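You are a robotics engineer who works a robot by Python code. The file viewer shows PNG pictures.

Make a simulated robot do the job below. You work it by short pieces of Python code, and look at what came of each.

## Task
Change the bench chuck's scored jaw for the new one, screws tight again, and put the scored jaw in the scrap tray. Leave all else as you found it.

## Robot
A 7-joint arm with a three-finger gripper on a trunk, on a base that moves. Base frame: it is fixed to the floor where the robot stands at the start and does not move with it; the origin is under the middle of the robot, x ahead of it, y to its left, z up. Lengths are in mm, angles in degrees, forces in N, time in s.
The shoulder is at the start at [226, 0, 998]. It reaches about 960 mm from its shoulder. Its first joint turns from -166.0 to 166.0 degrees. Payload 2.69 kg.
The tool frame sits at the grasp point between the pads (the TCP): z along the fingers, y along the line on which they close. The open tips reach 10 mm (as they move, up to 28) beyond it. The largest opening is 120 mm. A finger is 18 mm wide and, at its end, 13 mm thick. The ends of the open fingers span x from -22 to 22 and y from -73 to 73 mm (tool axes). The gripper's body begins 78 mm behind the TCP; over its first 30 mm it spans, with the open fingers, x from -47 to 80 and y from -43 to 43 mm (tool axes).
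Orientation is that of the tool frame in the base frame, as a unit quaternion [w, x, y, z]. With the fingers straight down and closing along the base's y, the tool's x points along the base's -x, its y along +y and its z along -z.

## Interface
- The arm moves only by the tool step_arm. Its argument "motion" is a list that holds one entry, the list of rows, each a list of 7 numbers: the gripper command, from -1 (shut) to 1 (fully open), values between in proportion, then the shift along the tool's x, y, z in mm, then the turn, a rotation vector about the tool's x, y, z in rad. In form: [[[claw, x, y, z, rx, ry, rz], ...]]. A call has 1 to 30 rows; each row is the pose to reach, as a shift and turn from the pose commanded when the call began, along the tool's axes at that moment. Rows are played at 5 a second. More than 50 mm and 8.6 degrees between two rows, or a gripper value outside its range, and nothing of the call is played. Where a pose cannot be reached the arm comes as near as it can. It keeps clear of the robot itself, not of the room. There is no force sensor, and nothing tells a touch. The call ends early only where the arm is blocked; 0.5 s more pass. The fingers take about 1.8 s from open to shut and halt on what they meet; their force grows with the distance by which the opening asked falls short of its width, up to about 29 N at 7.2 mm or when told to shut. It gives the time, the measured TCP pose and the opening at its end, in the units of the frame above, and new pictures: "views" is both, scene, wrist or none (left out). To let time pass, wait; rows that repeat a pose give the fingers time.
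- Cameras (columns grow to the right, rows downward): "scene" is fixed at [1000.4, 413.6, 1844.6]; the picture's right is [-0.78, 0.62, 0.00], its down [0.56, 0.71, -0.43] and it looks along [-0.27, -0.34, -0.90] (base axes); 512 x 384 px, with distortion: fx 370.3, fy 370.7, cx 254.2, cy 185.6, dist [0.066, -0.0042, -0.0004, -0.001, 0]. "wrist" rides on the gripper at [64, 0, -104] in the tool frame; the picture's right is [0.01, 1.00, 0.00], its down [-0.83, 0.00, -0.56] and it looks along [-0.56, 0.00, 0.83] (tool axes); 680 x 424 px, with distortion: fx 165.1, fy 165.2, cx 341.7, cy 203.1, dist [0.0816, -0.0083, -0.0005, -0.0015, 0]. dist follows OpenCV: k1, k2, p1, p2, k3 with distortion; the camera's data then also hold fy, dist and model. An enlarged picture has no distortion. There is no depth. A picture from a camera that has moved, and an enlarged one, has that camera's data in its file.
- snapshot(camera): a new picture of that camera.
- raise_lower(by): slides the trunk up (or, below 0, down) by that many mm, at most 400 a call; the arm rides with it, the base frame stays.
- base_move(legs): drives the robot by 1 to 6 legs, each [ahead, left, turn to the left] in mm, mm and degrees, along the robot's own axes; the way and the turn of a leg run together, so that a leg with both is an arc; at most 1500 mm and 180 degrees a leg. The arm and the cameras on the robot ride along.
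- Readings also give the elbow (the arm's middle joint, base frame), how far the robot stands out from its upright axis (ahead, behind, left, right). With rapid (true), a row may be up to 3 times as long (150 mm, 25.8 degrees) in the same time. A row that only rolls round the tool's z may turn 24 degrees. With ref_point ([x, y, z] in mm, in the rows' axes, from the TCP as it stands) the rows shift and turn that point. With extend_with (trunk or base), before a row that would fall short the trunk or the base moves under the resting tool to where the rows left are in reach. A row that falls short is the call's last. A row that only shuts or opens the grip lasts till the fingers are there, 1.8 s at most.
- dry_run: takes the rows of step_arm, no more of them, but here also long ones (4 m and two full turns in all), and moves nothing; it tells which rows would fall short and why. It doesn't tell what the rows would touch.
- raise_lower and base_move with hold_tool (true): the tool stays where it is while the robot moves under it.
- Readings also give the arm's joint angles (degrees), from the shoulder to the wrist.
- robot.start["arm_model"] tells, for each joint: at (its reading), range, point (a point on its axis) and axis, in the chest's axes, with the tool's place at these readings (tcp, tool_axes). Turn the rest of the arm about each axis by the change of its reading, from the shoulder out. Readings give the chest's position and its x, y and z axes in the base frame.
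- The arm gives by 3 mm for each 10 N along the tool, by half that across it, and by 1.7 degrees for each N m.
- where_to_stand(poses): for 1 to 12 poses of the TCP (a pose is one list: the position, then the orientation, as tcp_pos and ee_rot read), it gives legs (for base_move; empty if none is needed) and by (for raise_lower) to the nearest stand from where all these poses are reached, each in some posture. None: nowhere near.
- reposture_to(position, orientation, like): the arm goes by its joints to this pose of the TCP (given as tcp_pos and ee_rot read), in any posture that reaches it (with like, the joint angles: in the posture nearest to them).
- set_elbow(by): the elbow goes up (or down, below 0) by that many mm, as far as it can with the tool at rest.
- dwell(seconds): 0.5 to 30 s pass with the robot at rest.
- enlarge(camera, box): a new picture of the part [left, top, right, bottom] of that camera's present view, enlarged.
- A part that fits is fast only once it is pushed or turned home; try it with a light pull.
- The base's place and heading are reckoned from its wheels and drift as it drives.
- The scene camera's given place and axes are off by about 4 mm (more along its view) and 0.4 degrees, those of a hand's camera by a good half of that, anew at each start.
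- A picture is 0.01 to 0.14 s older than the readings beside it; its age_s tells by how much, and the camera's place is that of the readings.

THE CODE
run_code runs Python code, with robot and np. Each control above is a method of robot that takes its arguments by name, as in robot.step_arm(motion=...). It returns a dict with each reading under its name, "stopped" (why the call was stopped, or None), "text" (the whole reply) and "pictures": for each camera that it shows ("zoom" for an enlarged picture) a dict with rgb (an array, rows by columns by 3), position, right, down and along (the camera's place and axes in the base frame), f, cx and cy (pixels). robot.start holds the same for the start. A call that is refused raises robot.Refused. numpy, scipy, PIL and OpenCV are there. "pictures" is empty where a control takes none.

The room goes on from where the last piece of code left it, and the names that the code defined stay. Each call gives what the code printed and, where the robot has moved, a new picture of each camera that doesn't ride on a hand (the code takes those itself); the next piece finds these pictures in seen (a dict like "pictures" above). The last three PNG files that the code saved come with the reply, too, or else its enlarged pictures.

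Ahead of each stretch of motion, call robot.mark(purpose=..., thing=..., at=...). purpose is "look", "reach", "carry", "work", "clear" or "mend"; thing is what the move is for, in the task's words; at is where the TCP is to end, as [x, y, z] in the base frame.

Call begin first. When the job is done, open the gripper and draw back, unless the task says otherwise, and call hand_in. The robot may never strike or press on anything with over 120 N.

Request:
begin()

```text
The code runs in /workdir/runs/start0.
time_s: 0.0
tcp_pos: [456.9, 196.6, 1060.2]
ee_rot: [-0.001, -0.001, 1.0, 0.002]
finger_gap: 120.0
joint angles: [27.0, 110.6, -49.6, 119.2, -49.8, 110.8, -72.4]
elbow: [530.3, -127.0, 1144.2]
trunk travel left (down, up): [-575.0, 38.0]
robot x, y, heading: [-1.4, -2.6, 0.0]
stands out: [606.0, 306.0, 306.0, 306.0]
chest position: [126.5, 0.2, 998.0]
chest axes: [[1.0, 0.0, 0.0], [0.0, 1.0, 0.0], [0.0, 0.0, 1.0]]
at 0 s; pictures: scene
```

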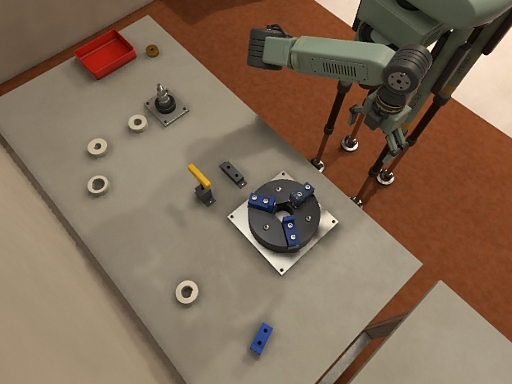

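```python
print(robot.start.keys())
for k,v in robot.start.items():
    if k!='pictures': print(k, v)
p=robot.start['pictures']
for c in p:
    print(c,{k:v for k,v in p[c].items() if k!='rgb'})
r=robot.enlarge(camera='scene',box=[220,160,348,288])
print(r['text'])
r=robot.enlarge(camera='scene',box=[170,140,260,230])
r=robot.enlarge(camera='scene',box=[220,300,305,384])
```

```text
dict_keys(['stopped', 'text', 'time_s', 'tcp_pos', 'ee_rot', 'finger_gap', 'joint angles', 'elbow', 'trunk travel left (down, up)', 'robot x, y, heading', 'stands out', 'chest position', 'chest axes', 'pictures', 'arm_model'])
stopped None
text time_s: 0.0
tcp_pos: [456.9, 196.6, 1060.2]
ee_rot: [-0.001, -0.001, 1.0, 0.002]
finger_gap: 120.0
joint angles: [27.0, 110.6, -49.6, 119.2, -49.8, 110.8, -72.4]
elbow: [530.3, -127.0, 1144.2]
trunk travel left (down, up): [-575.0, 38.0]
robot x, y, heading: [-1.4, -2.6, 0.0]
stands out: [606.0, 306.0, 306.0, 306.0]
chest position: [126.5, 0.2, 998.0]
chest axes: [[1.0, 0.0, 0.0], [0.0, 1.0, 0.0], [0.0, 0.0, 1.0]]
time_s 0.0
tcp_pos [456.9, 196.6, 1060.2]
ee_rot [-0.001, -0.001, 1.0, 0.002]
finger_gap 120.0
joint angles [27.0, 110.6, -49.6, 119.2, -49.8, 110.8, -72.4]
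elbow [530.3, -127.0, 1144.2]
trunk travel left (down, up) [-575.0, 38.0]
robot x, y, heading [-1.4, -2.6, 0.0]
stands out [606.0, 306.0, 306.0, 306.0]
chest position [126.5, 0.2, 998.0]
chest axes [[1.0, 0.0, 0.0], [0.0, 1.0, 0.0], [0.0, 0.0, 1.0]]
arm_model {'at': [26.95, 110.56, -49.58, 119.25, -49.84, 110.84, -72.36], 'range': [[-164.0, 164.0], [-66.0, 124.0], [-147.0, 147.0], [2.0, 147.0], [-164.0, 164.0], [-115.0, 115.0], [-172.0, 172.0]], 'point': [[100.0, 0.0, 100.0], [100.0, 0.0, 0.0], [190.1, -45.8, 37.9], [405.5, -125.2, 147.8], [400.9, -22.3, 210.4], [331.5, 195.4, 298.0], [331.5, 195.6, 228.0]], 'axis': [[0.0, 0.0, -1.0], [-0.4533, -0.8914, 0.0], [0.8346, -0.4244, 0.3512], [-0.5322, -0.4568, 0.7129], [-0.2837, 0.8895, 0.3581], [-0.9528, -0.3035, -0.001], [0.0002, 0.0028, -1.0]], 'slides': [False, False, False, False, False, False, False], 'tcp': [331.5, 196.1, 62.6], 'tool_axes': [[-1.0, -0.0005, -0.0002], [-0.0005, 1.0, 0.0028], [0.0002, 0.0028, -1.0]]}
scene {'position': array([1000.4,  413.6, 1844.6]), 'right': array([-0.783,  0.622,  0.   ]), 'down': array([ 0.5615,  0.7069, -0.4301]), 'along': array([-0.2675, -0.3368, -0.9028]), 'f': 370.3, 'cx': 254.2, 'cy': 185.6, 'fy': 370.7, 'dist': array([ 0.066 , -0.0042, -0.0004, -0.001 ,  0.    ]), 'model': 'radial', 'age_s': 0.042}
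wrist {'position': array([ 393. ,  196.6, 1162.9]), 'right': array([-0.0035,  1.    ,  0.003 ]), 'down': array([0.8315, 0.0013, 0.5555]), 'along': array([ 0.5555,  0.0045, -0.8315]), 'f': 165.1, 'cx': 341.7, 'cy': 203.1, 'fy': 165.2, 'dist': array([ 0.0816, -0.0083, -0.0005, -0.0015,  0.    ]), 'model': 'radial', 'age_s': 0.05}
3.02 times; it has an f, cx and cy of its own
at 0 s; pictures: 002_zoom.png, 003_zoom.png, 004_zoom.png
```

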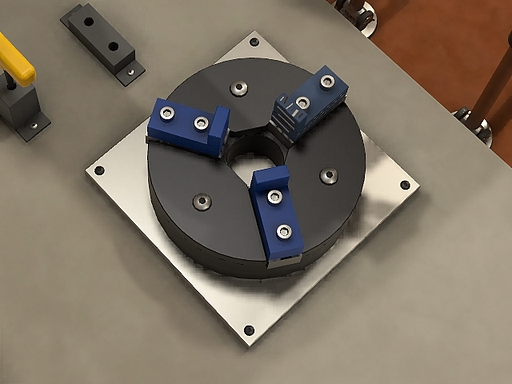

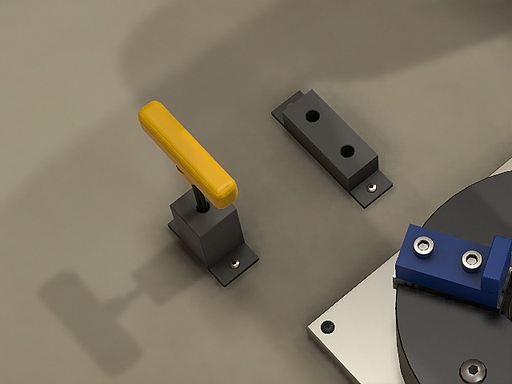

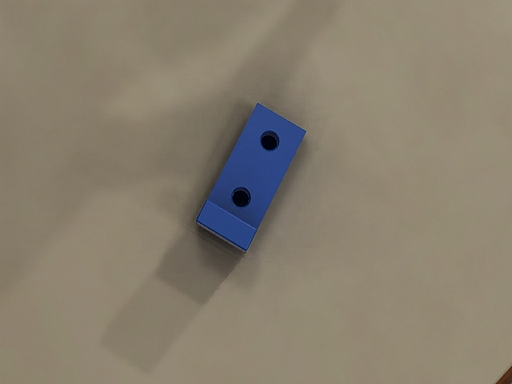

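```python
from PIL import Image
import cv2
def save(p,name): Image.fromarray(p['rgb']).save(name)
r=robot.enlarge(camera='scene',box=[272,170,332,215]); z1=r['pictures']['zoom']; save(z1,'a1.png')
print({k:v for k,v in z1.items() if k!='rgb'})
r=robot.snapshot(camera='wrist'); w0=r['pictures']['wrist']; save(w0,'a2.png')
r=robot.enlarge(camera='scene',box=[60,10,200,140]); z2=r['pictures']['zoom']; save(z2,'a3.png')
```

```text
{'position': array([1000.4,  413.6, 1844.6]), 'right': array([-0.783,  0.622,  0.   ]), 'down': array([ 0.5615,  0.7069, -0.4301]), 'along': array([-0.2675, -0.3368, -0.9028]), 'f': 3162.9, 'cx': -151.9, 'cy': 133.3, 'age_s': 0.042}
at 0 s; pictures: a1.png, a2.png, a3.png
```

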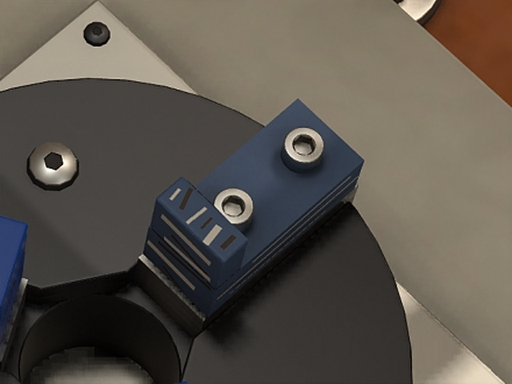

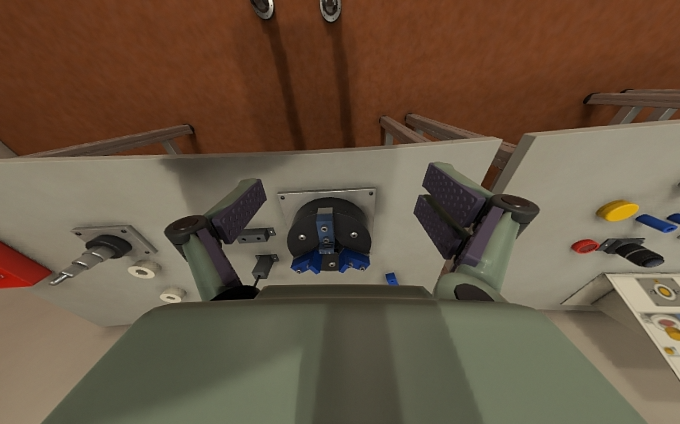

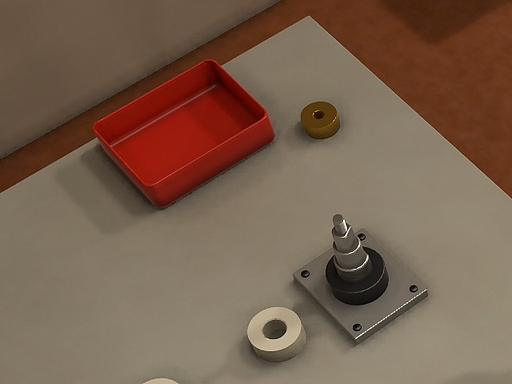

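```python
def zoom(cam,box,name=None):
    r=robot.enlarge(camera=cam,box=[int(round(b)) for b in box]); z=r['pictures']['zoom']
    if name: save(z,name)
    return z
wz1=zoom('wrist',[270,180,390,280],'a1.png')
wz2=zoom('wrist',[220,215,310,300],'a2.png')
wz3=zoom('wrist',[295,195,360,275],'a3.png')
for z in (wz1,wz2,wz3): print(z['rgb'].shape,{k:v for k,v in z.items() if k!='rgb'})
```

```text
(423, 680, 3) {'position': array([ 393. ,  196.6, 1162.9]), 'right': array([-0.0035,  1.    ,  0.003 ]), 'down': array([0.8315, 0.0013, 0.5555]), 'along': array([ 0.5555,  0.0045, -0.8315]), 'f': 709.1, 'cx': 388.2, 'cy': 98.7, 'age_s': 0.05}
(423, 680, 3) {'position': array([ 393. ,  196.6, 1162.9]), 'right': array([-0.0035,  1.    ,  0.003 ]), 'down': array([0.8315, 0.0013, 0.5555]), 'along': array([ 0.5555,  0.0045, -0.8315]), 'f': 844.7, 'cx': 717.2, 'cy': -58.7, 'age_s': 0.05}
(423, 680, 3) {'position': array([ 393. ,  196.6, 1162.9]), 'right': array([-0.0035,  1.    ,  0.003 ]), 'down': array([0.8315, 0.0013, 0.5555]), 'along': array([ 0.5555,  0.0045, -0.8315]), 'f': 885.5, 'cx': 415.1, 'cy': 43.4, 'age_s': 0.05}
at 0 s; pictures: a1.png, a2.png, a3.png
```

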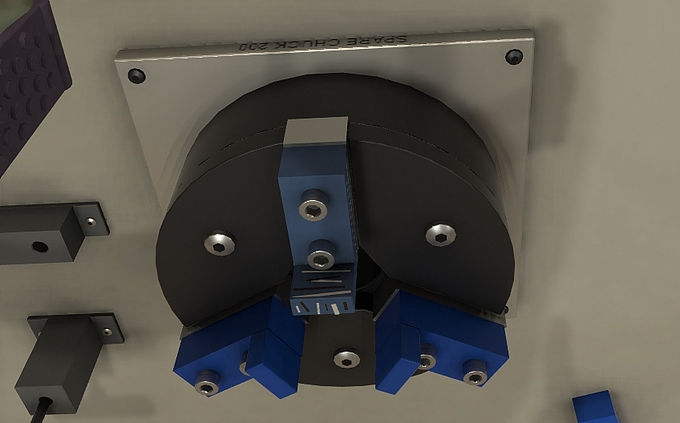

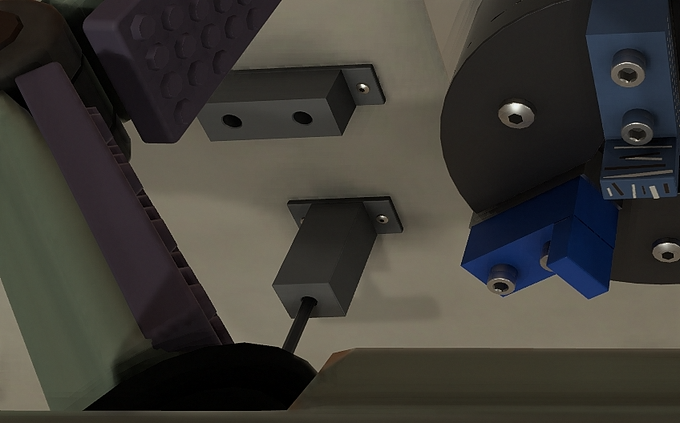

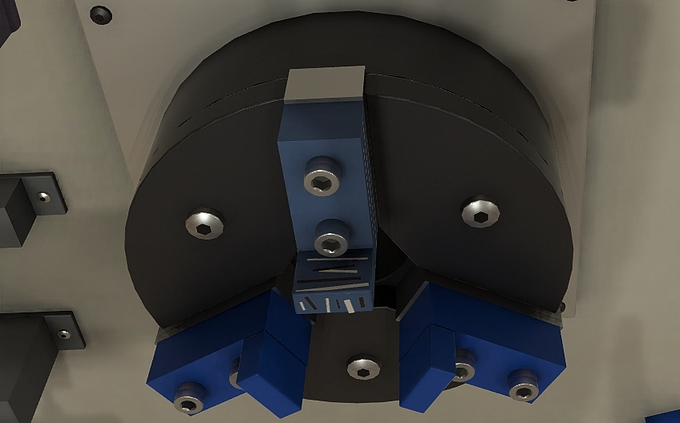

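```python
from scipy.spatial.transform import Rotation as Rot
def ray(p,u,v):
    if 'dist' in p and p.get('dist') is not None:
        K=np.array([[p['f'],0,p['cx']],[0,p.get('fy',p['f']),p['cy']],[0,0,1]])
        x,y=cv2.undistortPointsIter(np.array([[[u,v]]],float),K,np.array(p['dist']),None,None,(3,100,1e-9))[0,0]
    else:
        x=(u-p['cx'])/p['f']; y=(v-p['cy'])/p['f']
    d=np.array(p['along'])+x*np.array(p['right'])+y*np.array(p['down'])
    return np.array(p['position'],float),d/np.linalg.norm(d)
def proj(p,X):
    d=np.array(X,float)-p['position']
    x=d@p['right']/(d@p['along']); y=d@p['down']/(d@p['along'])
    if 'dist' in p and p.get('dist') is not None:
        k1,k2,p1,p2,k3=p['dist']; r2=x*x+y*y; s=1+k1*r2+k2*r2*r2+k3*r2**3
        x,y=x*s+2*p1*x*y+p2*(r2+2*x*x), y*s+p1*(r2+2*y*y)+2*p2*x*y
    return np.array([p['f']*x+p['cx'],p.get('fy',p['f'])*y+p['cy']])
def onz(p,u,v,z):
    o,d=ray(p,u,v); return o+d*(z-o[2])/d[2]
def tri(*obs):
    A=np.zeros((3,3));b=np.zeros(3);R=[]
    for p,u,v in obs:
        o,d=ray(p,u,v); M=np.eye(3)-np.outer(d,d);A+=M;b+=M@o;R.append((o,M))
    X=np.linalg.solve(A,b)
    return X.round(1),[round(float(np.linalg.norm(M@(X-o))),1) for o,M in R]
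np.set_printoptions(precision=2,suppress=True)
print('outer',tri((z1,303,146),(wz3,321,183)))
print('inner',tri((z1,233,206),(wz3,330,244)))
print('button',tri((z1,54,161),(wz3,204,228)))
print('corner screw',tri((z1,96,33),(wz3,100,15)))
print('plate corner',tri((z1,98,1),(wz1,116,61)))
print('jaw corner',tri((z1,299,98),(wz3,277,139)),tri((z1,364,161),(wz3,362,138)))
sk=zoom('scene',[175,155,235,215],'a1.png')
sb=zoom('scene',[208,152,258,194],'a2.png')
sn=zoom('scene',[235,315,290,360],'a3.png')
```

```text
outer (array([615.1, 164. , 922.2]), [0.3, 0.3])
inner (array([646.8, 165.8, 922.1]), [0.3, 0.3])
button (array([670.4, 108. , 890.5]), [0.2, 0.2])
corner screw (array([603.1,  57.6, 825.8]), [0.3, 0.3])
plate corner (array([593.8,  48. , 825.1]), [0.1, 0.1])
jaw corner (array([601.1, 148.1, 914.1]), [0.2, 0.2]) (array([600.1, 178.7, 914.8]), [0.1, 0.1])
at 0 s; pictures: a1.png, a2.png, a3.png
```

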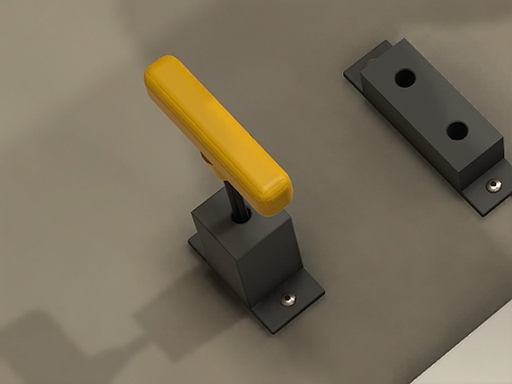

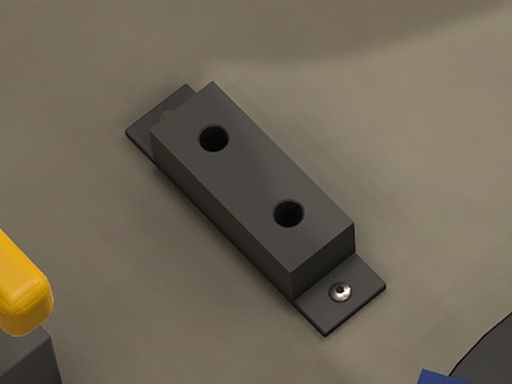

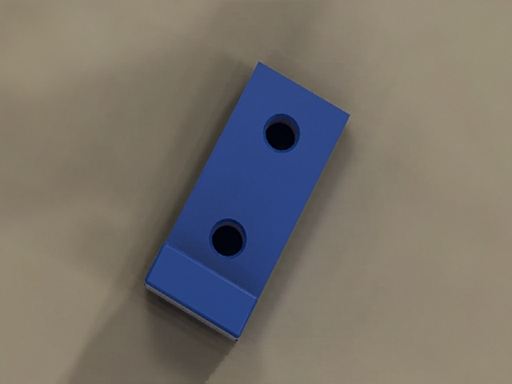

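```python
print('hole1',tri((sb,213,138),(wz2,232,121)))
print('hole2',tri((sb,288,213),(wz2,301,118)))
print('blk screw',tri((sb,340,292),(wz2,363,89)))
print('blk flange corner',tri((sb,386,287),(wz2,373,65)),tri((sb,325,335),(wz2,385,103)))
print('key hole',tri((sk,241,214),(wz2,308,302)))
print('keystand screw',tri((sk,288,300),(wz2,384,219)))
print('keystand top corner',tri((sk,236,261),(wz2,346,316)), tri((sk,191,213),(wz2,281,318)))
wz4=zoom('wrist',[365,255,425,300],'a1.png')
wz5=zoom('wrist',[0,220,170,320],'a2.png')
wz6=zoom('wrist',[400,150,560,310],'a3.png')
```

```text
hole1 (array([725.5, -60.8, 839. ]), [0.5, 0.5])
hole2 (array([722.9, -22.8, 839.3]), [0.8, 0.8])
blk screw (array([721.7,   3.1, 818.5]), [0.5, 0.5])
blk flange corner (array([707.4,  10.1, 814.7]), [0.1, 0.1]) (array([734.7,  11.6, 816.1]), [0.5, 0.5])
key hole (array([834.6, -34.6, 874.2]), [0.9, 0.9])
keystand screw (array([833.5,  -9.8, 817.9]), [0.3, 0.3])
keystand top corner (array([849.7, -17.1, 873.5]), [0.6, 0.6]) (array([851.1, -52.4, 872.9]), [3.4, 3.4])
at 0 s; pictures: a1.png, a2.png, a3.png
```

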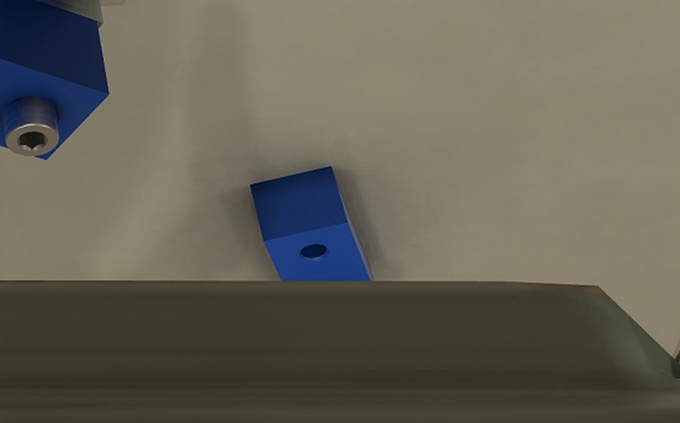

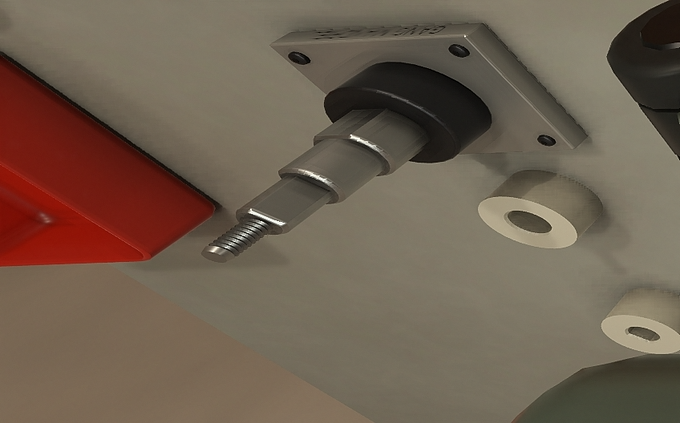

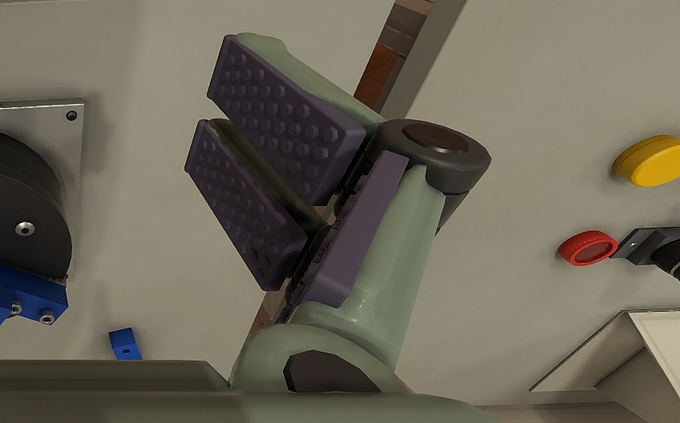

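```python
S=robot.start['pictures']['scene']
print('new jaw hole',tri((sn,282,132),(wz4,313,251)))
print('new jaw corners',tri((sn,259,62),(wz4,263,240)),tri((sn,350,115),(wz4,347,222)))
ZT=813.5
for nm,uv in dict(c1=(150,15),c2=(421,264),c3=(316,383),c4=(0,96)).items(): print(nm,onz(S,*uv,ZT))
for uv in [(94,126),(211,60),(268,112),(152,187)]: print('tray rim',onz(z2,*uv,ZT+40))
for uv in [(274,139),(163,207)]: print('tray foot',onz(z2,*uv,ZT))
# key handle
for z in range(920,1010,10):
    print(z,proj(sk,[834.6,-34.6,z]))
print('step corners',tri((z1,181,177),(wz3,294,291)),tri((z1,157,203),(wz3,296,313)),tri((z1,247,238),(wz3,373,288)),tri((z1,222,264),(wz3,372,311)))
```

```text
new jaw hole (array([930.7, 371. , 835.3]), [0.7, 0.7])
new jaw corners (array([923.8, 352. , 835.3]), [0.7, 0.7]) (array([912.3, 379.7, 835.6]), [0.7, 0.7])
c1 [ 556.57 -790.55  813.5 ]
c2 [482.81 503.9  813.5 ]
c3 [906.74 536.94 813.5 ]
c4 [1156.06 -762.41  813.5 ]
tray rim [ 876.7 -749.2  853.5]
tray rim [ 714.25 -758.03  853.5 ]
tray rim [ 703.52 -640.08  853.5 ]
tray rim [ 867.62 -622.64  853.5 ]
tray foot [ 708.64 -639.47  813.5 ]
tray foot [ 866.73 -628.93  813.5 ]
920 [226.98 167.55]
930 [223.95 157.31]
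940 [220.86 146.88]
950 [217.72 136.26]
960 [214.51 125.45]
970 [211.25 114.44]
980 [207.93 103.23]
990 [204.55  91.8 ]
1000 [201.1   80.17]
step corners (array([658.1, 152.1, 935.5]), [0.2, 0.2]) (array([670. , 153.1, 935.7]), [0.9, 0.9]) (array([655.9, 181.6, 936.1]), [0.7, 0.7]) (array([668.1, 182.2, 936.5]), [0.5, 0.5])
at 0 s; pictures: none, as the robot has not moved
```

```python
from PIL import ImageDraw
def projN(p,X):
    d=np.asarray(X,float)-p['position']
    w=d@p['along']; x=d@p['right']/w; y=d@p['down']/w
    if p.get('dist') is not None:
        k1,k2,p1,p2,k3=p['dist']; r2=x*x+y*y; s=1+k1*r2+k2*r2*r2+k3*r2**3
        x,y=x*s+2*p1*x*y+p2*(r2+2*x*x), y*s+p1*(r2+2*y*y)+2*p2*x*y
    return np.stack([p['f']*x+p['cx'],p.get('fy',p['f'])*y+p['cy']],-1)
def rect(p,c,half,n=400,eu=(1,0,0),ev=(0,1,0)):
    # view onto plane through c; picture right = eu, picture up = ev
    a=(np.arange(n)+.5)/n*2*half-half
    U,V=np.meshgrid(a,-a)
    X=np.array(c,float)+U[...,None]*np.array(eu,float)+V[...,None]*np.array(ev,float)
    uv=projN(p,X).astype(np.float32)
    return cv2.remap(p['rgb'],uv[...,0],uv[...,1],cv2.INTER_CUBIC)
def grid(im,half,step=5,gain=1.0):
    im=np.clip(255*(im/255.)**(1/gain),0,255).astype(np.uint8).copy(); n=im.shape[0]
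    for k in np.arange(-(half//step)*step,half+1e-6,step):
        q=int(round((k+half)/(2*half)*n))
        col=(0,255,0) if abs(k)>1e-6 else (255,0,0)
        cv2.line(im,(q,0),(q,8),col,1);cv2.line(im,(0,q),(8,q),col,1);cv2.line(im,(q,n-9),(q,n),col,1);cv2.line(im,(n-9,q),(n,q),col,1)
    cv2.drawMarker(im,(n//2,n//2),(255,0,0),cv2.MARKER_CROSS,9,1)
    return im
def show(ims,name,cols=None):
    cols=cols or len(ims); ims=list(ims)
    while len(ims)%cols: ims.append(np.zeros_like(ims[0]))
    Image.fromarray(np.vstack([np.hstack(ims[i:i+cols]) for i in range(0,len(ims),cols)])).save(name)
A=np.array([615.1,164.0,922.2]);B=np.array([646.8,165.8,922.1])
show([grid(rect(p,c,12),12,2) for p in (z1,wz3) for c in (A,B)],'a1.png',2)
show([grid(rect(sk,[834.6,-34.6,z],60,500),60,10) for z in (951,960)],'a2.png')
show([grid(rect(p,[834.6,-34.6,900],80,600,eu=(0,1,0),ev=(0,0,1)),80,10,1.6) for p in (wz2,)]+[grid(rect(sk,[834.6,-34.6,900],80,600,eu=(-.94,.35,0),ev=(0,0,1)),80,10,1.6)],'a3.png')
```

```text
at 0 s; pictures: a1.png, a2.png, a3.png
```

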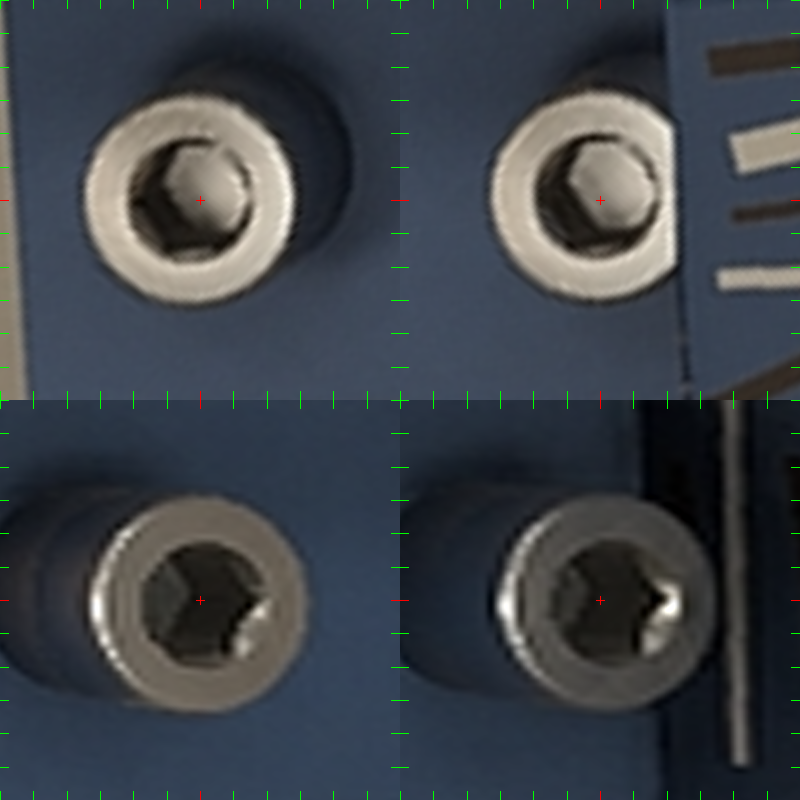

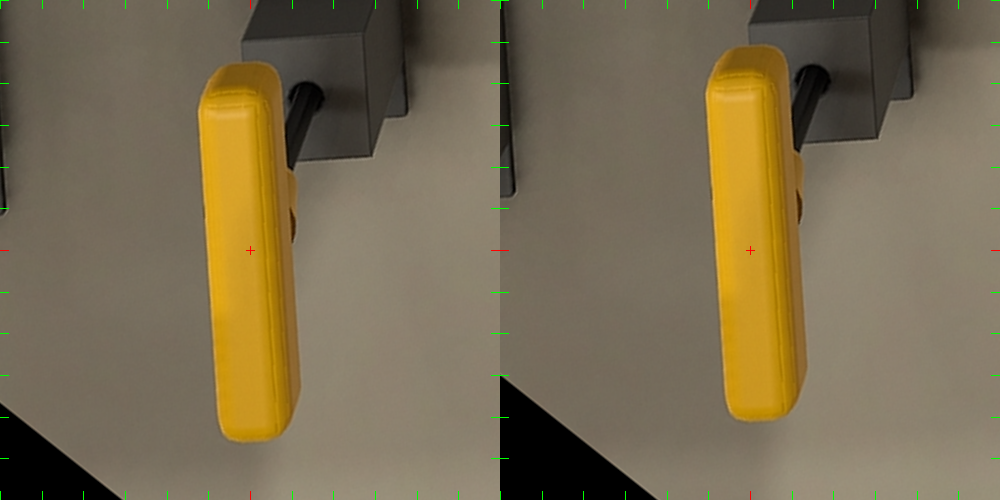

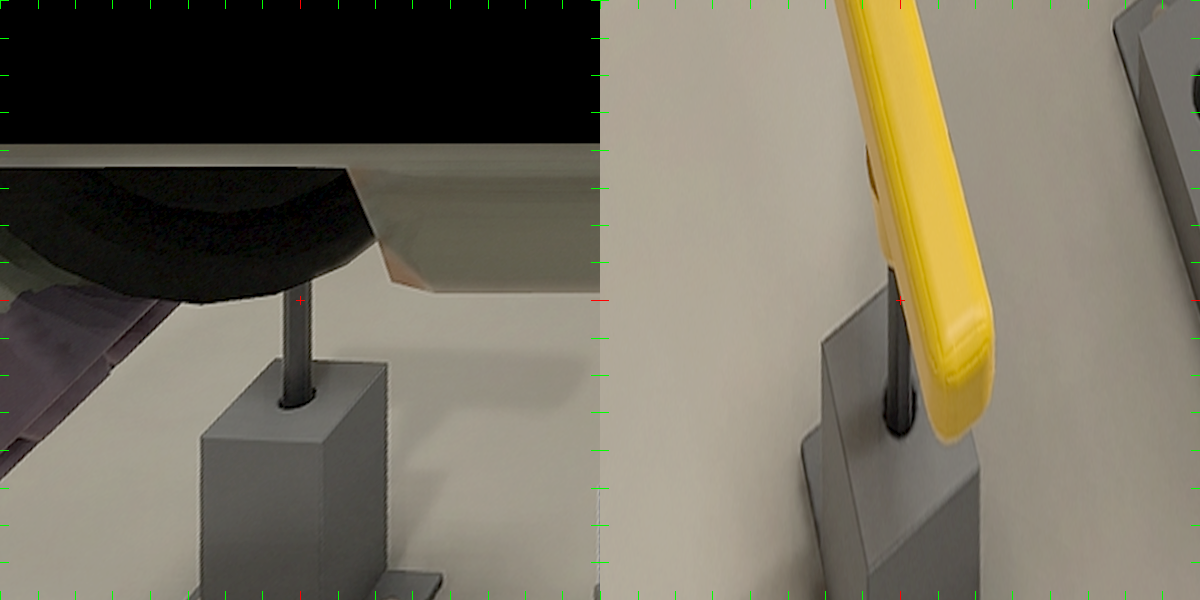

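```python
def q2R(q): return Rot.from_quat([q[1],q[2],q[3],q[0]]).as_matrix()
def R2q(R):
    q=Rot.from_matrix(R).as_quat(); return [q[3],q[0],q[1],q[2]]
def Rdown(yaw):
    c,s=np.cos(np.radians(yaw)),np.sin(np.radians(yaw))
    return np.array([[c,s,0],[s,-c,0],[0,0,-1.]])
st=robot.start
P0=np.array(st['tcp_pos']);R0=q2R(st['ee_rot'])
def intool(p,P,R):
    q=dict(p); q['position']=R.T@(np.array(p['position'])-P)
    for k in('right','down','along'): q[k]=R.T@np.array(p[k])
    return q
t6=intool(wz6,P0,R0); print({k:t6[k] for k in('position','right','down','along')})
def ony(p,u,v,y):
    o,d=ray(p,u,v); return o+d*(y-o[1])/d[1]
for uv in [(224,35),(207,97),(349,131),(311,207),(199,121),(185,170),(290,243),(265,290)]: print(uv,ony(t6,*uv,60))
wz7=zoom('wrist',[160,165,290,305],'a1.png')
def rowof(P,R,Pc,Rc,g):
    return [float(g)]+list(map(float,Rc.T@(np.array(P)-Pc)))+list(map(float,Rot.from_matrix(Rc.T@R).as_rotvec()))
for yaw in (93.4,):
    rows=[rowof([834.6,-34.6,1050],Rdown(yaw),P0,R0,0),rowof([834.6,-34.6,964],Rdown(yaw),P0,R0,0)]
    r=robot.dry_run(motion=[rows]); print(r)
poses=[[615,164,1030]+R2q(Rdown(0)),[834,-35,964]+R2q(Rdown(93)),[945,378,850]+R2q(Rdown(200)),[760,-680,850]+R2q(Rdown(180)),[725,-60,870]+R2q(Rdown(180))]
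print(robot.where_to_stand(poses=[[float(x) for x in p] for p in poses]))
```

```text
{'position': array([  64.1 ,    0.54, -102.57]), 'right': array([0., 1., 0.]), 'down': array([-0.83,  0.  , -0.56]), 'along': array([-0.56,  0.  ,  0.83])}
(224, 35) [22.75 60.    8.56]
(207, 97) [ 5.29 60.    7.73]
(349, 131) [ 24.01  60.   -39.24]
(311, 207) [  7.5   60.   -39.62]
(199, 121) [-2.68 60.    8.12]
(185, 170) [-20.    60.     7.69]
(290, 243) [ -2.43  60.   -39.21]
(265, 290) [-16.97  60.   -39.14]
{'stopped': None, 'text': 'every row is in reach', 'every row is in reach': '', 'pictures': {}}
{'stopped': None, 'text': 'legs: [[300.0, -75.0, 0.0]]\nby: -100.0', 'legs': [[300.0, -75.0, 0.0]], 'by': -100.0, 'pictures': {}}
at 0 s; pictures: scene, a1.png
```

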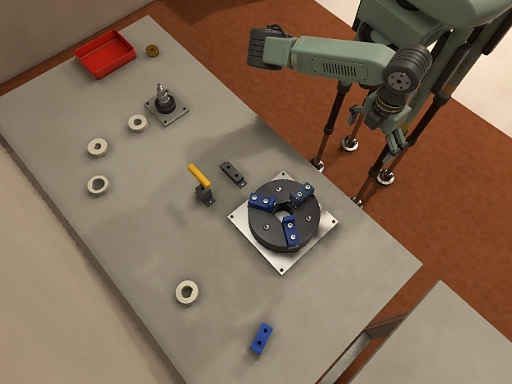

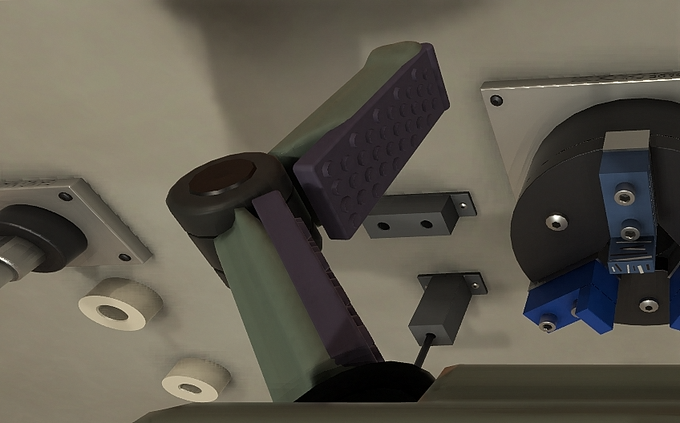

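```python
from scipy.spatial.transform import Slerp
CP=P0.copy();CR=R0.copy();CG=120.0
LOG=[]
def gcmd(o): return float(np.clip(o/60-1,-1,1))
def yawof(R): return np.degrees(np.arctan2(R[1,0],R[0,0]))
def report(r):
    global last
    last=r
    P=np.array(r['tcp_pos']);R=q2R(r['ee_rot'])
    LOG.append(dict(CP=CP.copy(),CR=CR.copy(),P=P,R=R,j=r['joint angles'],t=r['time_s']))
    print('t',r['time_s'],'stop',r['stopped'],'P',P,'dP',P-CP,'dR(deg,base)',np.degrees(Rot.from_matrix(R@CR.T).as_rotvec()),'yaw %.1f'%yawof(R),'gap',r['finger_gap'],'\n  j',r['joint angles'],'elbow',r['elbow'],'chest',r['chest position'])
    extra=[l for l in r['text'].split('\n') if l.split(':')[0] not in('time_s','tcp_pos','ee_rot','finger_gap','joint angles','elbow','trunk travel left (down, up)','robot x, y, heading','stands out','chest position','chest axes')]
    if extra: print('  ',extra)
def play(poses,dry=False,**kw):
    # poses: list of (P,R,opening)
    global CP,CR,CG
    r=None
    for i in range(0,len(poses),30):
        ch=poses[i:i+30]
        rows=[rowof(P,R,CP,CR,gcmd(o)) for P,R,o in ch]
        if dry:
            r=robot.dry_run(motion=[rows]); print(r['text']); continue
        r=robot.step_arm(motion=[rows],**kw)
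        CP,CR,CG=np.array(ch[-1][0],float),ch[-1][1].copy(),ch[-1][2]
        report(r)
        if r['stopped']: break
    return r
def plan(wps,v=170,w=38,acc=3,blend=25,start=None):
    # wps: list of (P,R,opening); smooth path through them, corners rounded, trapezoid speed
    pts=[start or (CP,CR,CG)]+[(np.array(P,float),R,o) for P,R,o in wps]
    T=[0]
    for a,b in zip(pts,pts[1:]):
        ang=np.degrees(Rot.from_matrix(a[1].T@b[1]).magnitude())
        T.append(T[-1]+max(np.linalg.norm(b[0]-a[0])/v,ang/w,abs(b[2]-a[2])/65 if len(pts)>2 or np.linalg.norm(b[0]-a[0])>5 else 0,1e-3))
    T=np.array(T);PP=np.array([p[0] for p in pts]);GG=np.array([p[2] for p in pts])
    sl=Slerp(T,Rot.from_matrix(np.array([p[1] for p in pts])))
    n=max(2,int(np.ceil(T[-1]/0.2))+acc)
    vel=np.minimum(1,np.minimum(np.arange(1,n+1),np.arange(n,0,-1))/(acc+1.))
    s=np.cumsum(vel)/vel.sum()*T[-1]
    out=[]
    for t in s:
        t=min(t,T[-1]);h=min(blend/v,t,T[-1]-t)
        tt=np.linspace(t-h,t+h,9).clip(0,T[-1])
        P=np.array([np.interp(tt,T,PP[:,k]).mean() for k in range(3)])
        out.append((P,sl([t])[0].as_matrix(),float(np.interp(t,T,GG))))
    out[-1]=pts[-1]
    return out
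def go(wps,dry=False,kw={},**k): return play(plan(wps,**k),dry=dry,**kw)
def wz(X,half=57,name=None):
    # sharpest wrist enlargement about a point
    p=robot.snapshot(camera='wrist')['pictures']['wrist']; u,v=proj(p,X)
    hv=half*424/680
    u=np.clip(u,half,680-half);v=np.clip(v,hv,424-hv)
    return zoom('wrist',[u-half,v-hv,u+half,v+hv],name)
def sz(X,half=32,name=None):
    u,v=proj(S,X);hv=half*.75
    u=np.clip(u,half,512-half);v=np.clip(v,hv,384-hv)
    return zoom('scene',[u-half,v-hv,u+half,v+hv],name)
# landmarks (rough) for camera calibration
zc=zoom('scene',[220,160,348,288])
LM={'A':A,'B':B,'H1':np.array([725.5,-60.8,839.]),'H2':np.array([722.9,-22.8,839.3])}
for nm,uv in dict(R_o=(167,114),R_i=(202,124),L_i=(275,198),L_o=(284,232)).items(): LM[nm]=onz(zc,*uv,922.2)
for nm,uv in dict(b1=(239,89),b2=(329,176),b3=(202,202)).items(): LM[nm]=onz(zc,*uv,890.5)
print(LM)
VIEWS={}
def grab(tag,names,cam='wrist'):
    VIEWS[tag]={n:(wz(LM[n]) if cam=='wrist' else sz(LM[n])) for n in names}
    VIEWS[tag]['_pose']=(CP.copy(),CR.copy(),LOG[-1]['P'] if LOG else P0,LOG[-1]['R'] if LOG else R0)
grab('s',list(LM),'scene'); grab('w0',list(LM))
robot.mark(purpose='reach',thing='T-handle hex key',at=[834.6,-34.6,964])
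r=go([([600,110,1045],Rdown(147),90)])
grab('w1',list(LM))
w=robot.snapshot(camera='wrist')['pictures']['wrist'];save(w,'a1.png')
print(intool(w,LOG[-1]['P'],LOG[-1]['R'])['position'],intool(w,CP,CR)['position'])
show([grid(rect(VIEWS['w1'][n],LM[n],12,240),12,2) for n in LM],'a2.png',4)
```

```text
{'A': array([615.1, 164. , 922.2]), 'B': array([646.8, 165.8, 922.1]), 'H1': array([725.5, -60.8, 839. ]), 'H2': array([722.9, -22.8, 839.3]), 'R_o': array([749.7 ,  98.68, 922.2 ]), 'R_i': array([731.2 , 125.86, 922.2 ]), 'L_i': array([725.71, 219.53, 922.2 ]), 'L_o': array([739.78, 247.6 , 922.2 ]), 'b1': array([672.03, 109.93, 890.5 ]), 'b2': array([664.09, 227.43, 890.5 ]), 'b3': array([770.1 , 174.92, 890.5 ])}
t 2.5 stop None P [ 598.9  109.3 1047.5] dP [-1.1 -0.7  2.5] dR(deg,base) [-0.03 -0.11  0.01] yaw 147.0 gap 89.8 
  j [42.5, 109.7, -58.9, 107.4, -59.9, 111.3, -70.8] elbow [489.0, -204.5, 1136.3] chest [126.1, -0.3, 996.5]
   ["joints allow a turn about the tool's z of: [250.0, -100.0]"]
[  62.67    0.85 -102.42] [  63.41   -0.4  -104.8 ]
at 2 s; pictures: scene, a1.png, a2.png
```

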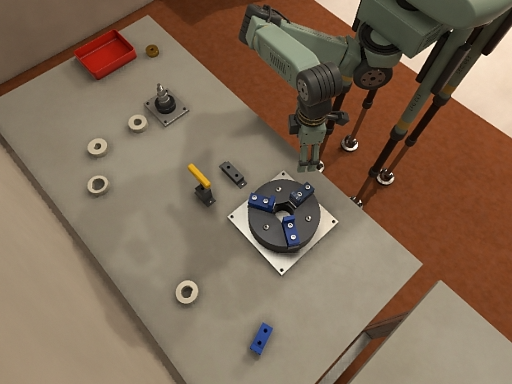

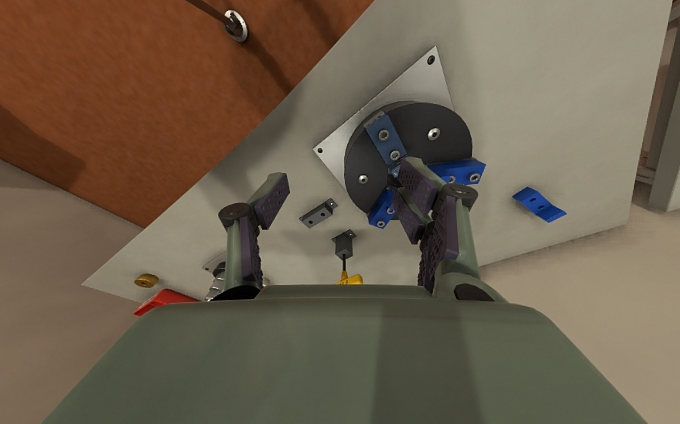

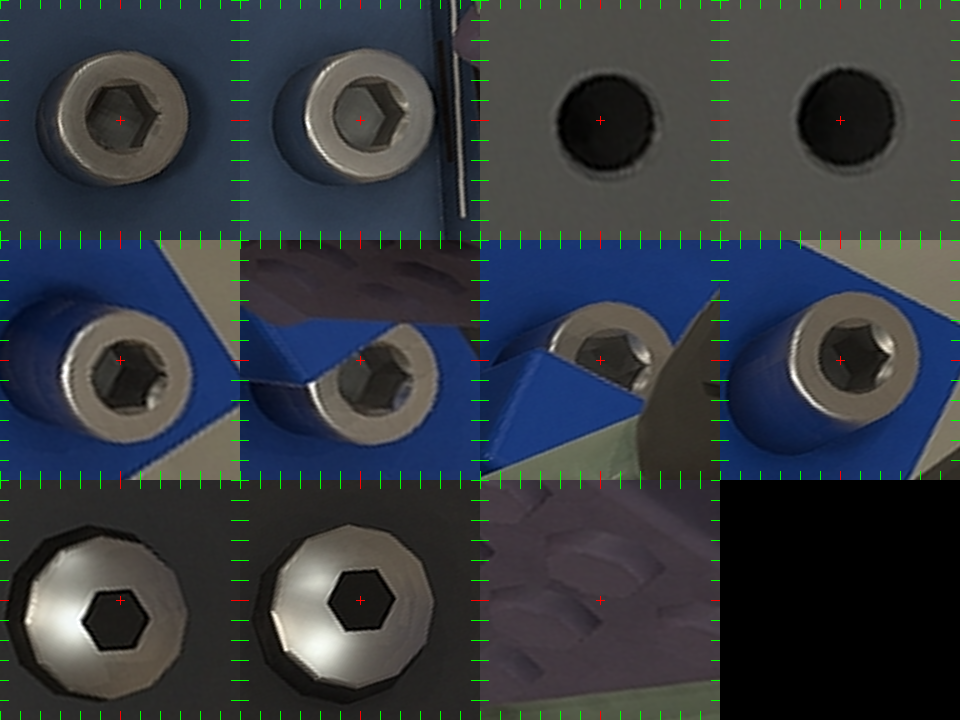

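```python
from scipy.ndimage import map_coordinates,gaussian_filter
from scipy.optimize import least_squares,minimize
def circ(p,c,r0,dr=0.35,search=3.5,sign=1,cap=0.5,half=12,n=240):
    im=rect(p,c,half,n); g=gaussian_filter(np.log(im.astype(float).mean(2)+12),1.5); k=n/(2*half)
    gy,gx=np.gradient(g*k)
    th=np.linspace(0,2*np.pi,72,endpoint=False);ct,s_=np.cos(th),np.sin(th)
    def sc(x,y,r):
        u=(np.asarray(x)[...,None]+r*ct+half)*k-.5;v=(half-np.asarray(y)[...,None]-r*s_)*k-.5
        rad=sign*(map_coordinates(gx,[v,u],order=1)*ct-map_coordinates(gy,[v,u],order=1)*s_)
        return np.sqrt(np.clip(rad,0,None)).mean(-1)
    a=np.arange(-search,search+.01,.15);X,Y=np.meshgrid(a,a)
    best=None
    for r in (r0-dr*.6,r0,r0+dr*.6):
        s=sc(X,Y,r);i=np.unravel_index(s.argmax(),s.shape)
        if best is None or s[i]>best[0]: best=(s[i],X[i],Y[i],r)
    o=minimize(lambda q:-sc(q[0],q[1],q[2])+10*max(0,abs(q[2]-r0)-dr),best[1:],method='Nelder-Mead',options=dict(xatol=.005,fatol=1e-5,initial_simplex=np.array(best[1:])+np.vstack([np.zeros(3),.1*np.eye(3)])))
    x,y,r=o.x
    vis=grid(im,half,2);cv2.circle(vis,(int((x+half)*k*16-8),int((half-y)*k*16-8)),int(r*k*16),(0,255,255),1,cv2.LINE_AA,4)
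    return np.array(c,float)+[x,y,0],r,-o.fun,vis
def hexdark(p,c,half=12,n=240):
    im=rect(p,c,half,n);g=gaussian_filter(im.astype(float).mean(2),1);k=n/(2*half)
    best=None
    for thr in (38,45,55):
        m=(g<thr).astype(np.uint8);N,lab,stt,cen=cv2.connectedComponentsWithStats(m)
        for i in range(1,N):
            ar=stt[i,4]/k/k; d=np.hypot(*(cen[i]-n/2))/k
            if 22<ar<42 and d<5 and max(stt[i,2:4])/k<8 and (best is None or abs(ar-32)<best[0]): best=(abs(ar-32),cen[i])
    vis=grid(im,half,2)
    if best is None: return np.array(c,float),0,0,vis
    x=(best[1][0]+.5)/k-half;y=half-(best[1][1]+.5)/k
    cv2.drawMarker(vis,tuple(int(round(t)) for t in best[1]),(0,255,255),cv2.MARKER_TILTED_CROSS,12,1)
    return np.array(c,float)+[x,y,0],3,1,vis
OBS={}
def detect(tag,name=None,names=None,fix=None):
    vs=[];OBS[tag]={}
    for n in names or [n for n in VIEWS[tag] if n!='_pose']:
        p=VIEWS[tag][n];pp=fix(p) if fix else p
        if n[0]=='b': X,r,s,vis=hexdark(pp,LM[n])
        elif n[0]=='H': X,r,s,vis=circ(pp,LM[n],4.8,0.6)
        else: X,r,s,vis=circ(pp,LM[n],3.75,0.2)
        cv2.putText(vis,'%s %s r%.2f s%.2f'%(tag,n,r,s),(10,22),0,.5,(255,255,0),1)
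        vs.append(vis)
        if s>0.45: OBS[tag][n]=(p,projN(pp,X))
    if name: show(vs,name,4)
    return vs
detect('s','a1.png');detect('w0','a2.png');detect('w1','a3.png');
```

```text
at 2 s; pictures: a1.png, a2.png, a3.png
```

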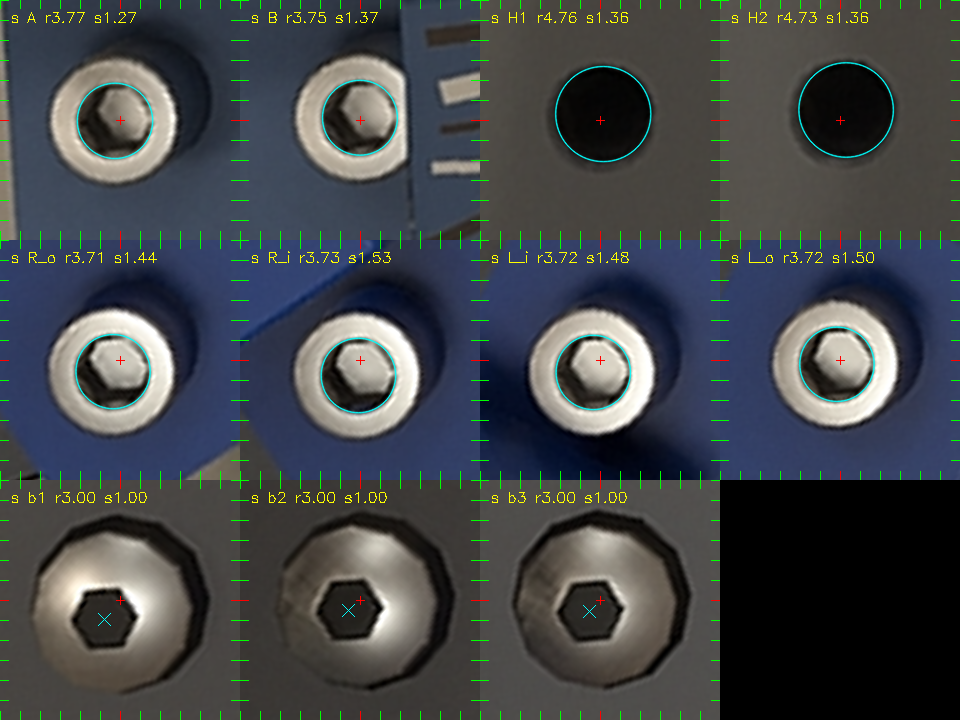

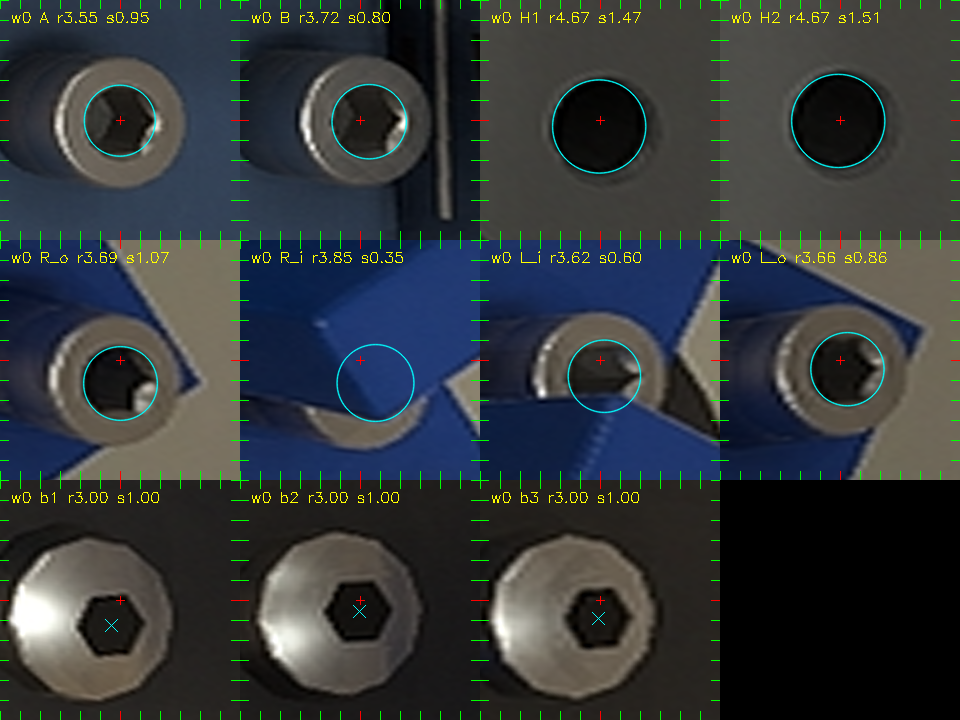

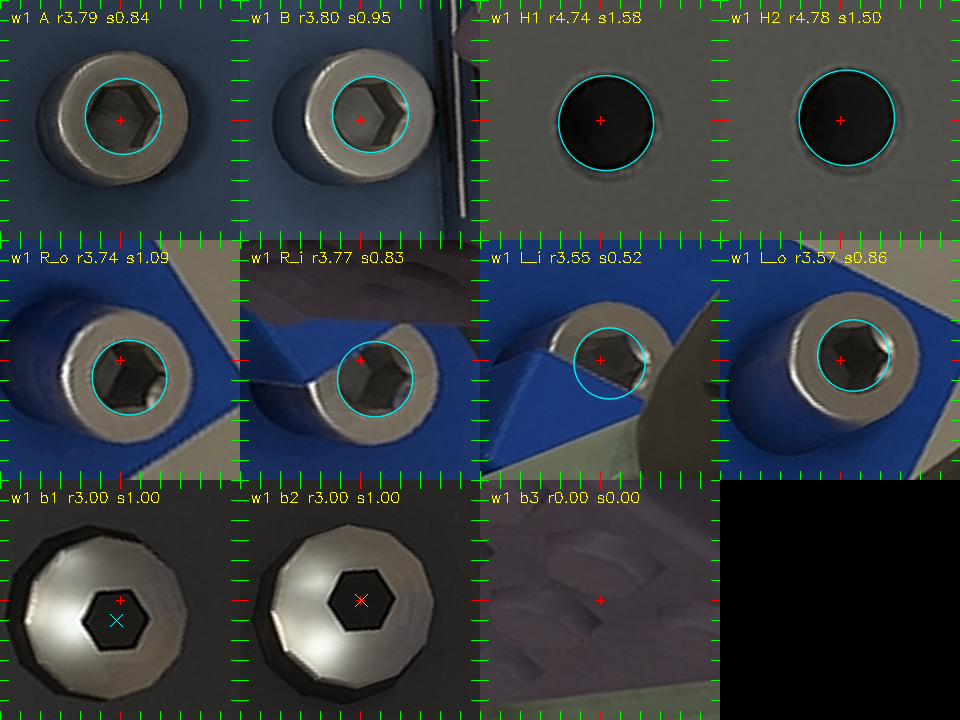

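```python
for t,n in (('w0','L_i'),('w1','L_i')): OBS[t].pop(n,None)
r=go([([790,-8,1035],Rdown(100),50),([834.0,-34.6,1008],Rdown(93.4),44)])
grab('w2',list(LM))
w=robot.snapshot(camera='wrist')['pictures']['wrist'];save(w,'a1.png')
print(intool(w,LOG[-1]['P'],LOG[-1]['R'])['position'],intool(w,CP,CR)['position'])
wk=wz([834,-34.6,950],80,'a2.png')
detect('w2','a3.png');
```

```text
t 5.4 stop None P [ 833.7  -36.  1008.9] dP [-0.3 -1.4  0.9] dR(deg,base) [-0.    0.16  0.  ] yaw 93.4 gap 43.8 
  j [35.6, 109.3, -79.0, 60.5, -77.8, 108.9, -64.6] elbow [519.9, -165.7, 1120.3] chest [126.1, -0.3, 996.5]
   ["joints allow a turn about the tool's z of: [240.0, -100.0]"]
[  63.97   -1.1  -104.49] [  62.58   -1.19 -105.4 ]
at 5 s; pictures: scene, a1.png, a2.png, a3.png
```

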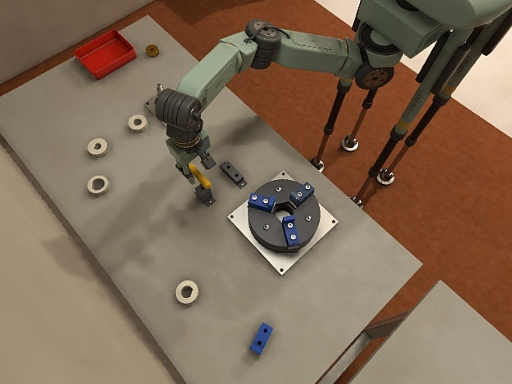

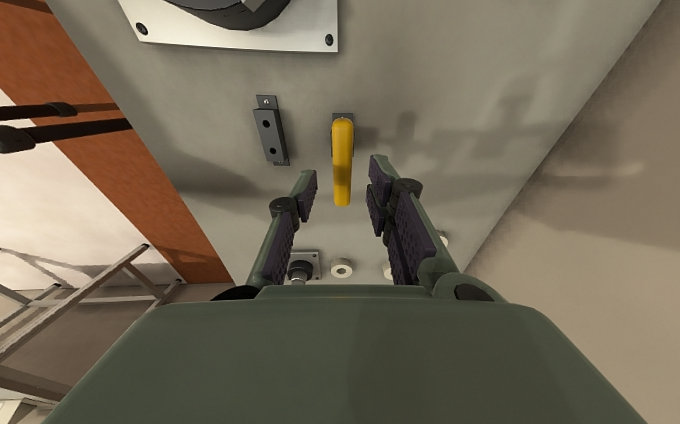

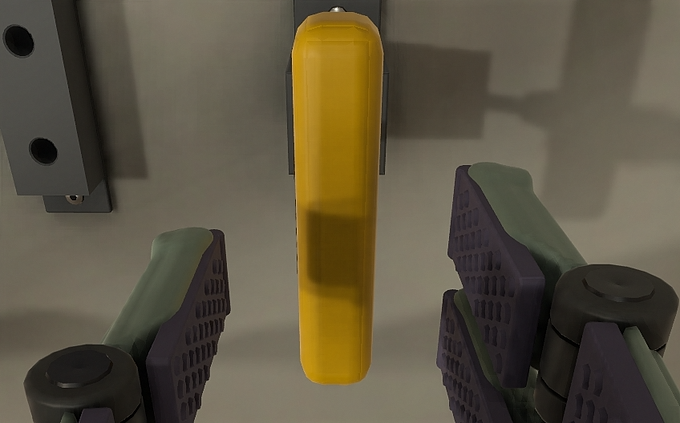

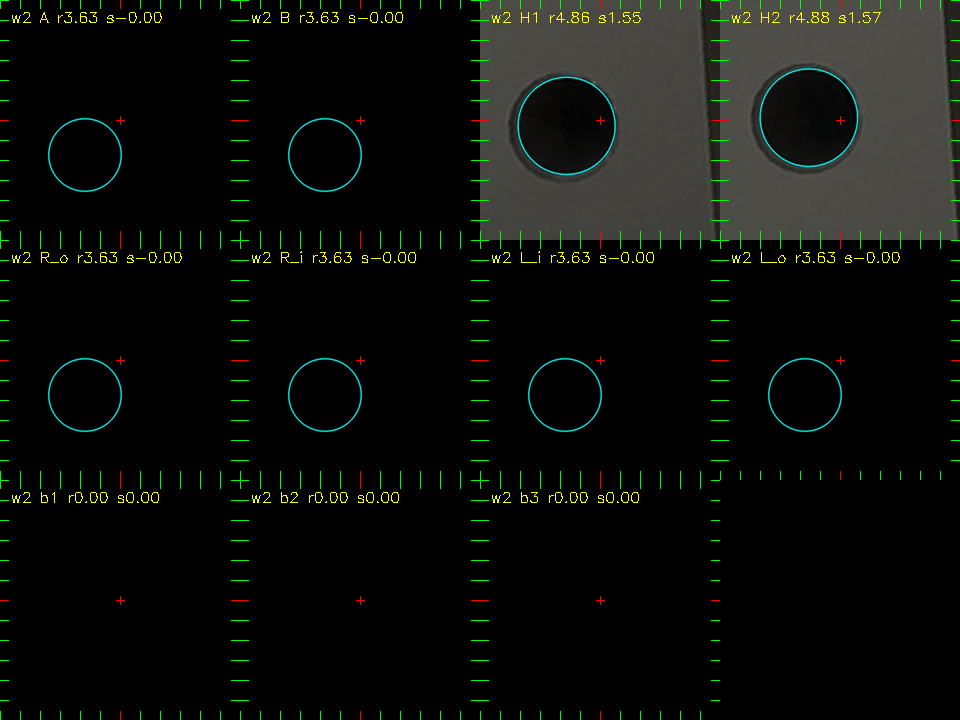

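```python
for nm,uv in dict(P1=(254,41),P2=(404,185),P3=(249,330),P4=(99,170)).items(): LM[nm]=onz(zc,*uv,825.8)
for n in('P1','P2','P3','P4'):
    VIEWS['s'][n]=sz(LM[n]);VIEWS['w2'][n]=wz(LM[n])
    VIEWS['w0'][n]=wz1
show([grid(rect(VIEWS[t][n],LM[n],12,240),12,2,1.6) for t in('s','w0','w2') for n in('P1','P2','P3','P4')],'a1.png',4)
tk=intool(wk,CP,CR);print(tk['position'])
for nm,uv,y in [('pair tip +x',(457,168),22),('pair tip in',(448,256),22),('pair2 tip in',(443,293),22),('pair2 tip',(436,362),22),('single tip +x',(225,231),-22),('single tip -x',(231,310),-22)]: print(nm,ony(tk,*uv,y))
sk2=sz([834,-34.6,970],32,'a2.png')
show([grid(rect(wk,[834.6,-34.6,z],60,500),60,10) for z in (958,962)],'a3.png')
```

```text
[  62.58   -1.19 -105.4 ]
pair tip +x [19.39 22.   28.95]
pair tip in [ 1.27 22.   28.83]
pair2 tip in [-7.95 22.   30.27]
pair2 tip [-25.43  22.    30.17]
single tip +x [  9.28 -22.    21.84]
single tip -x [ -7.37 -22.    21.08]
at 5 s; pictures: a1.png, a2.png, a3.png
```

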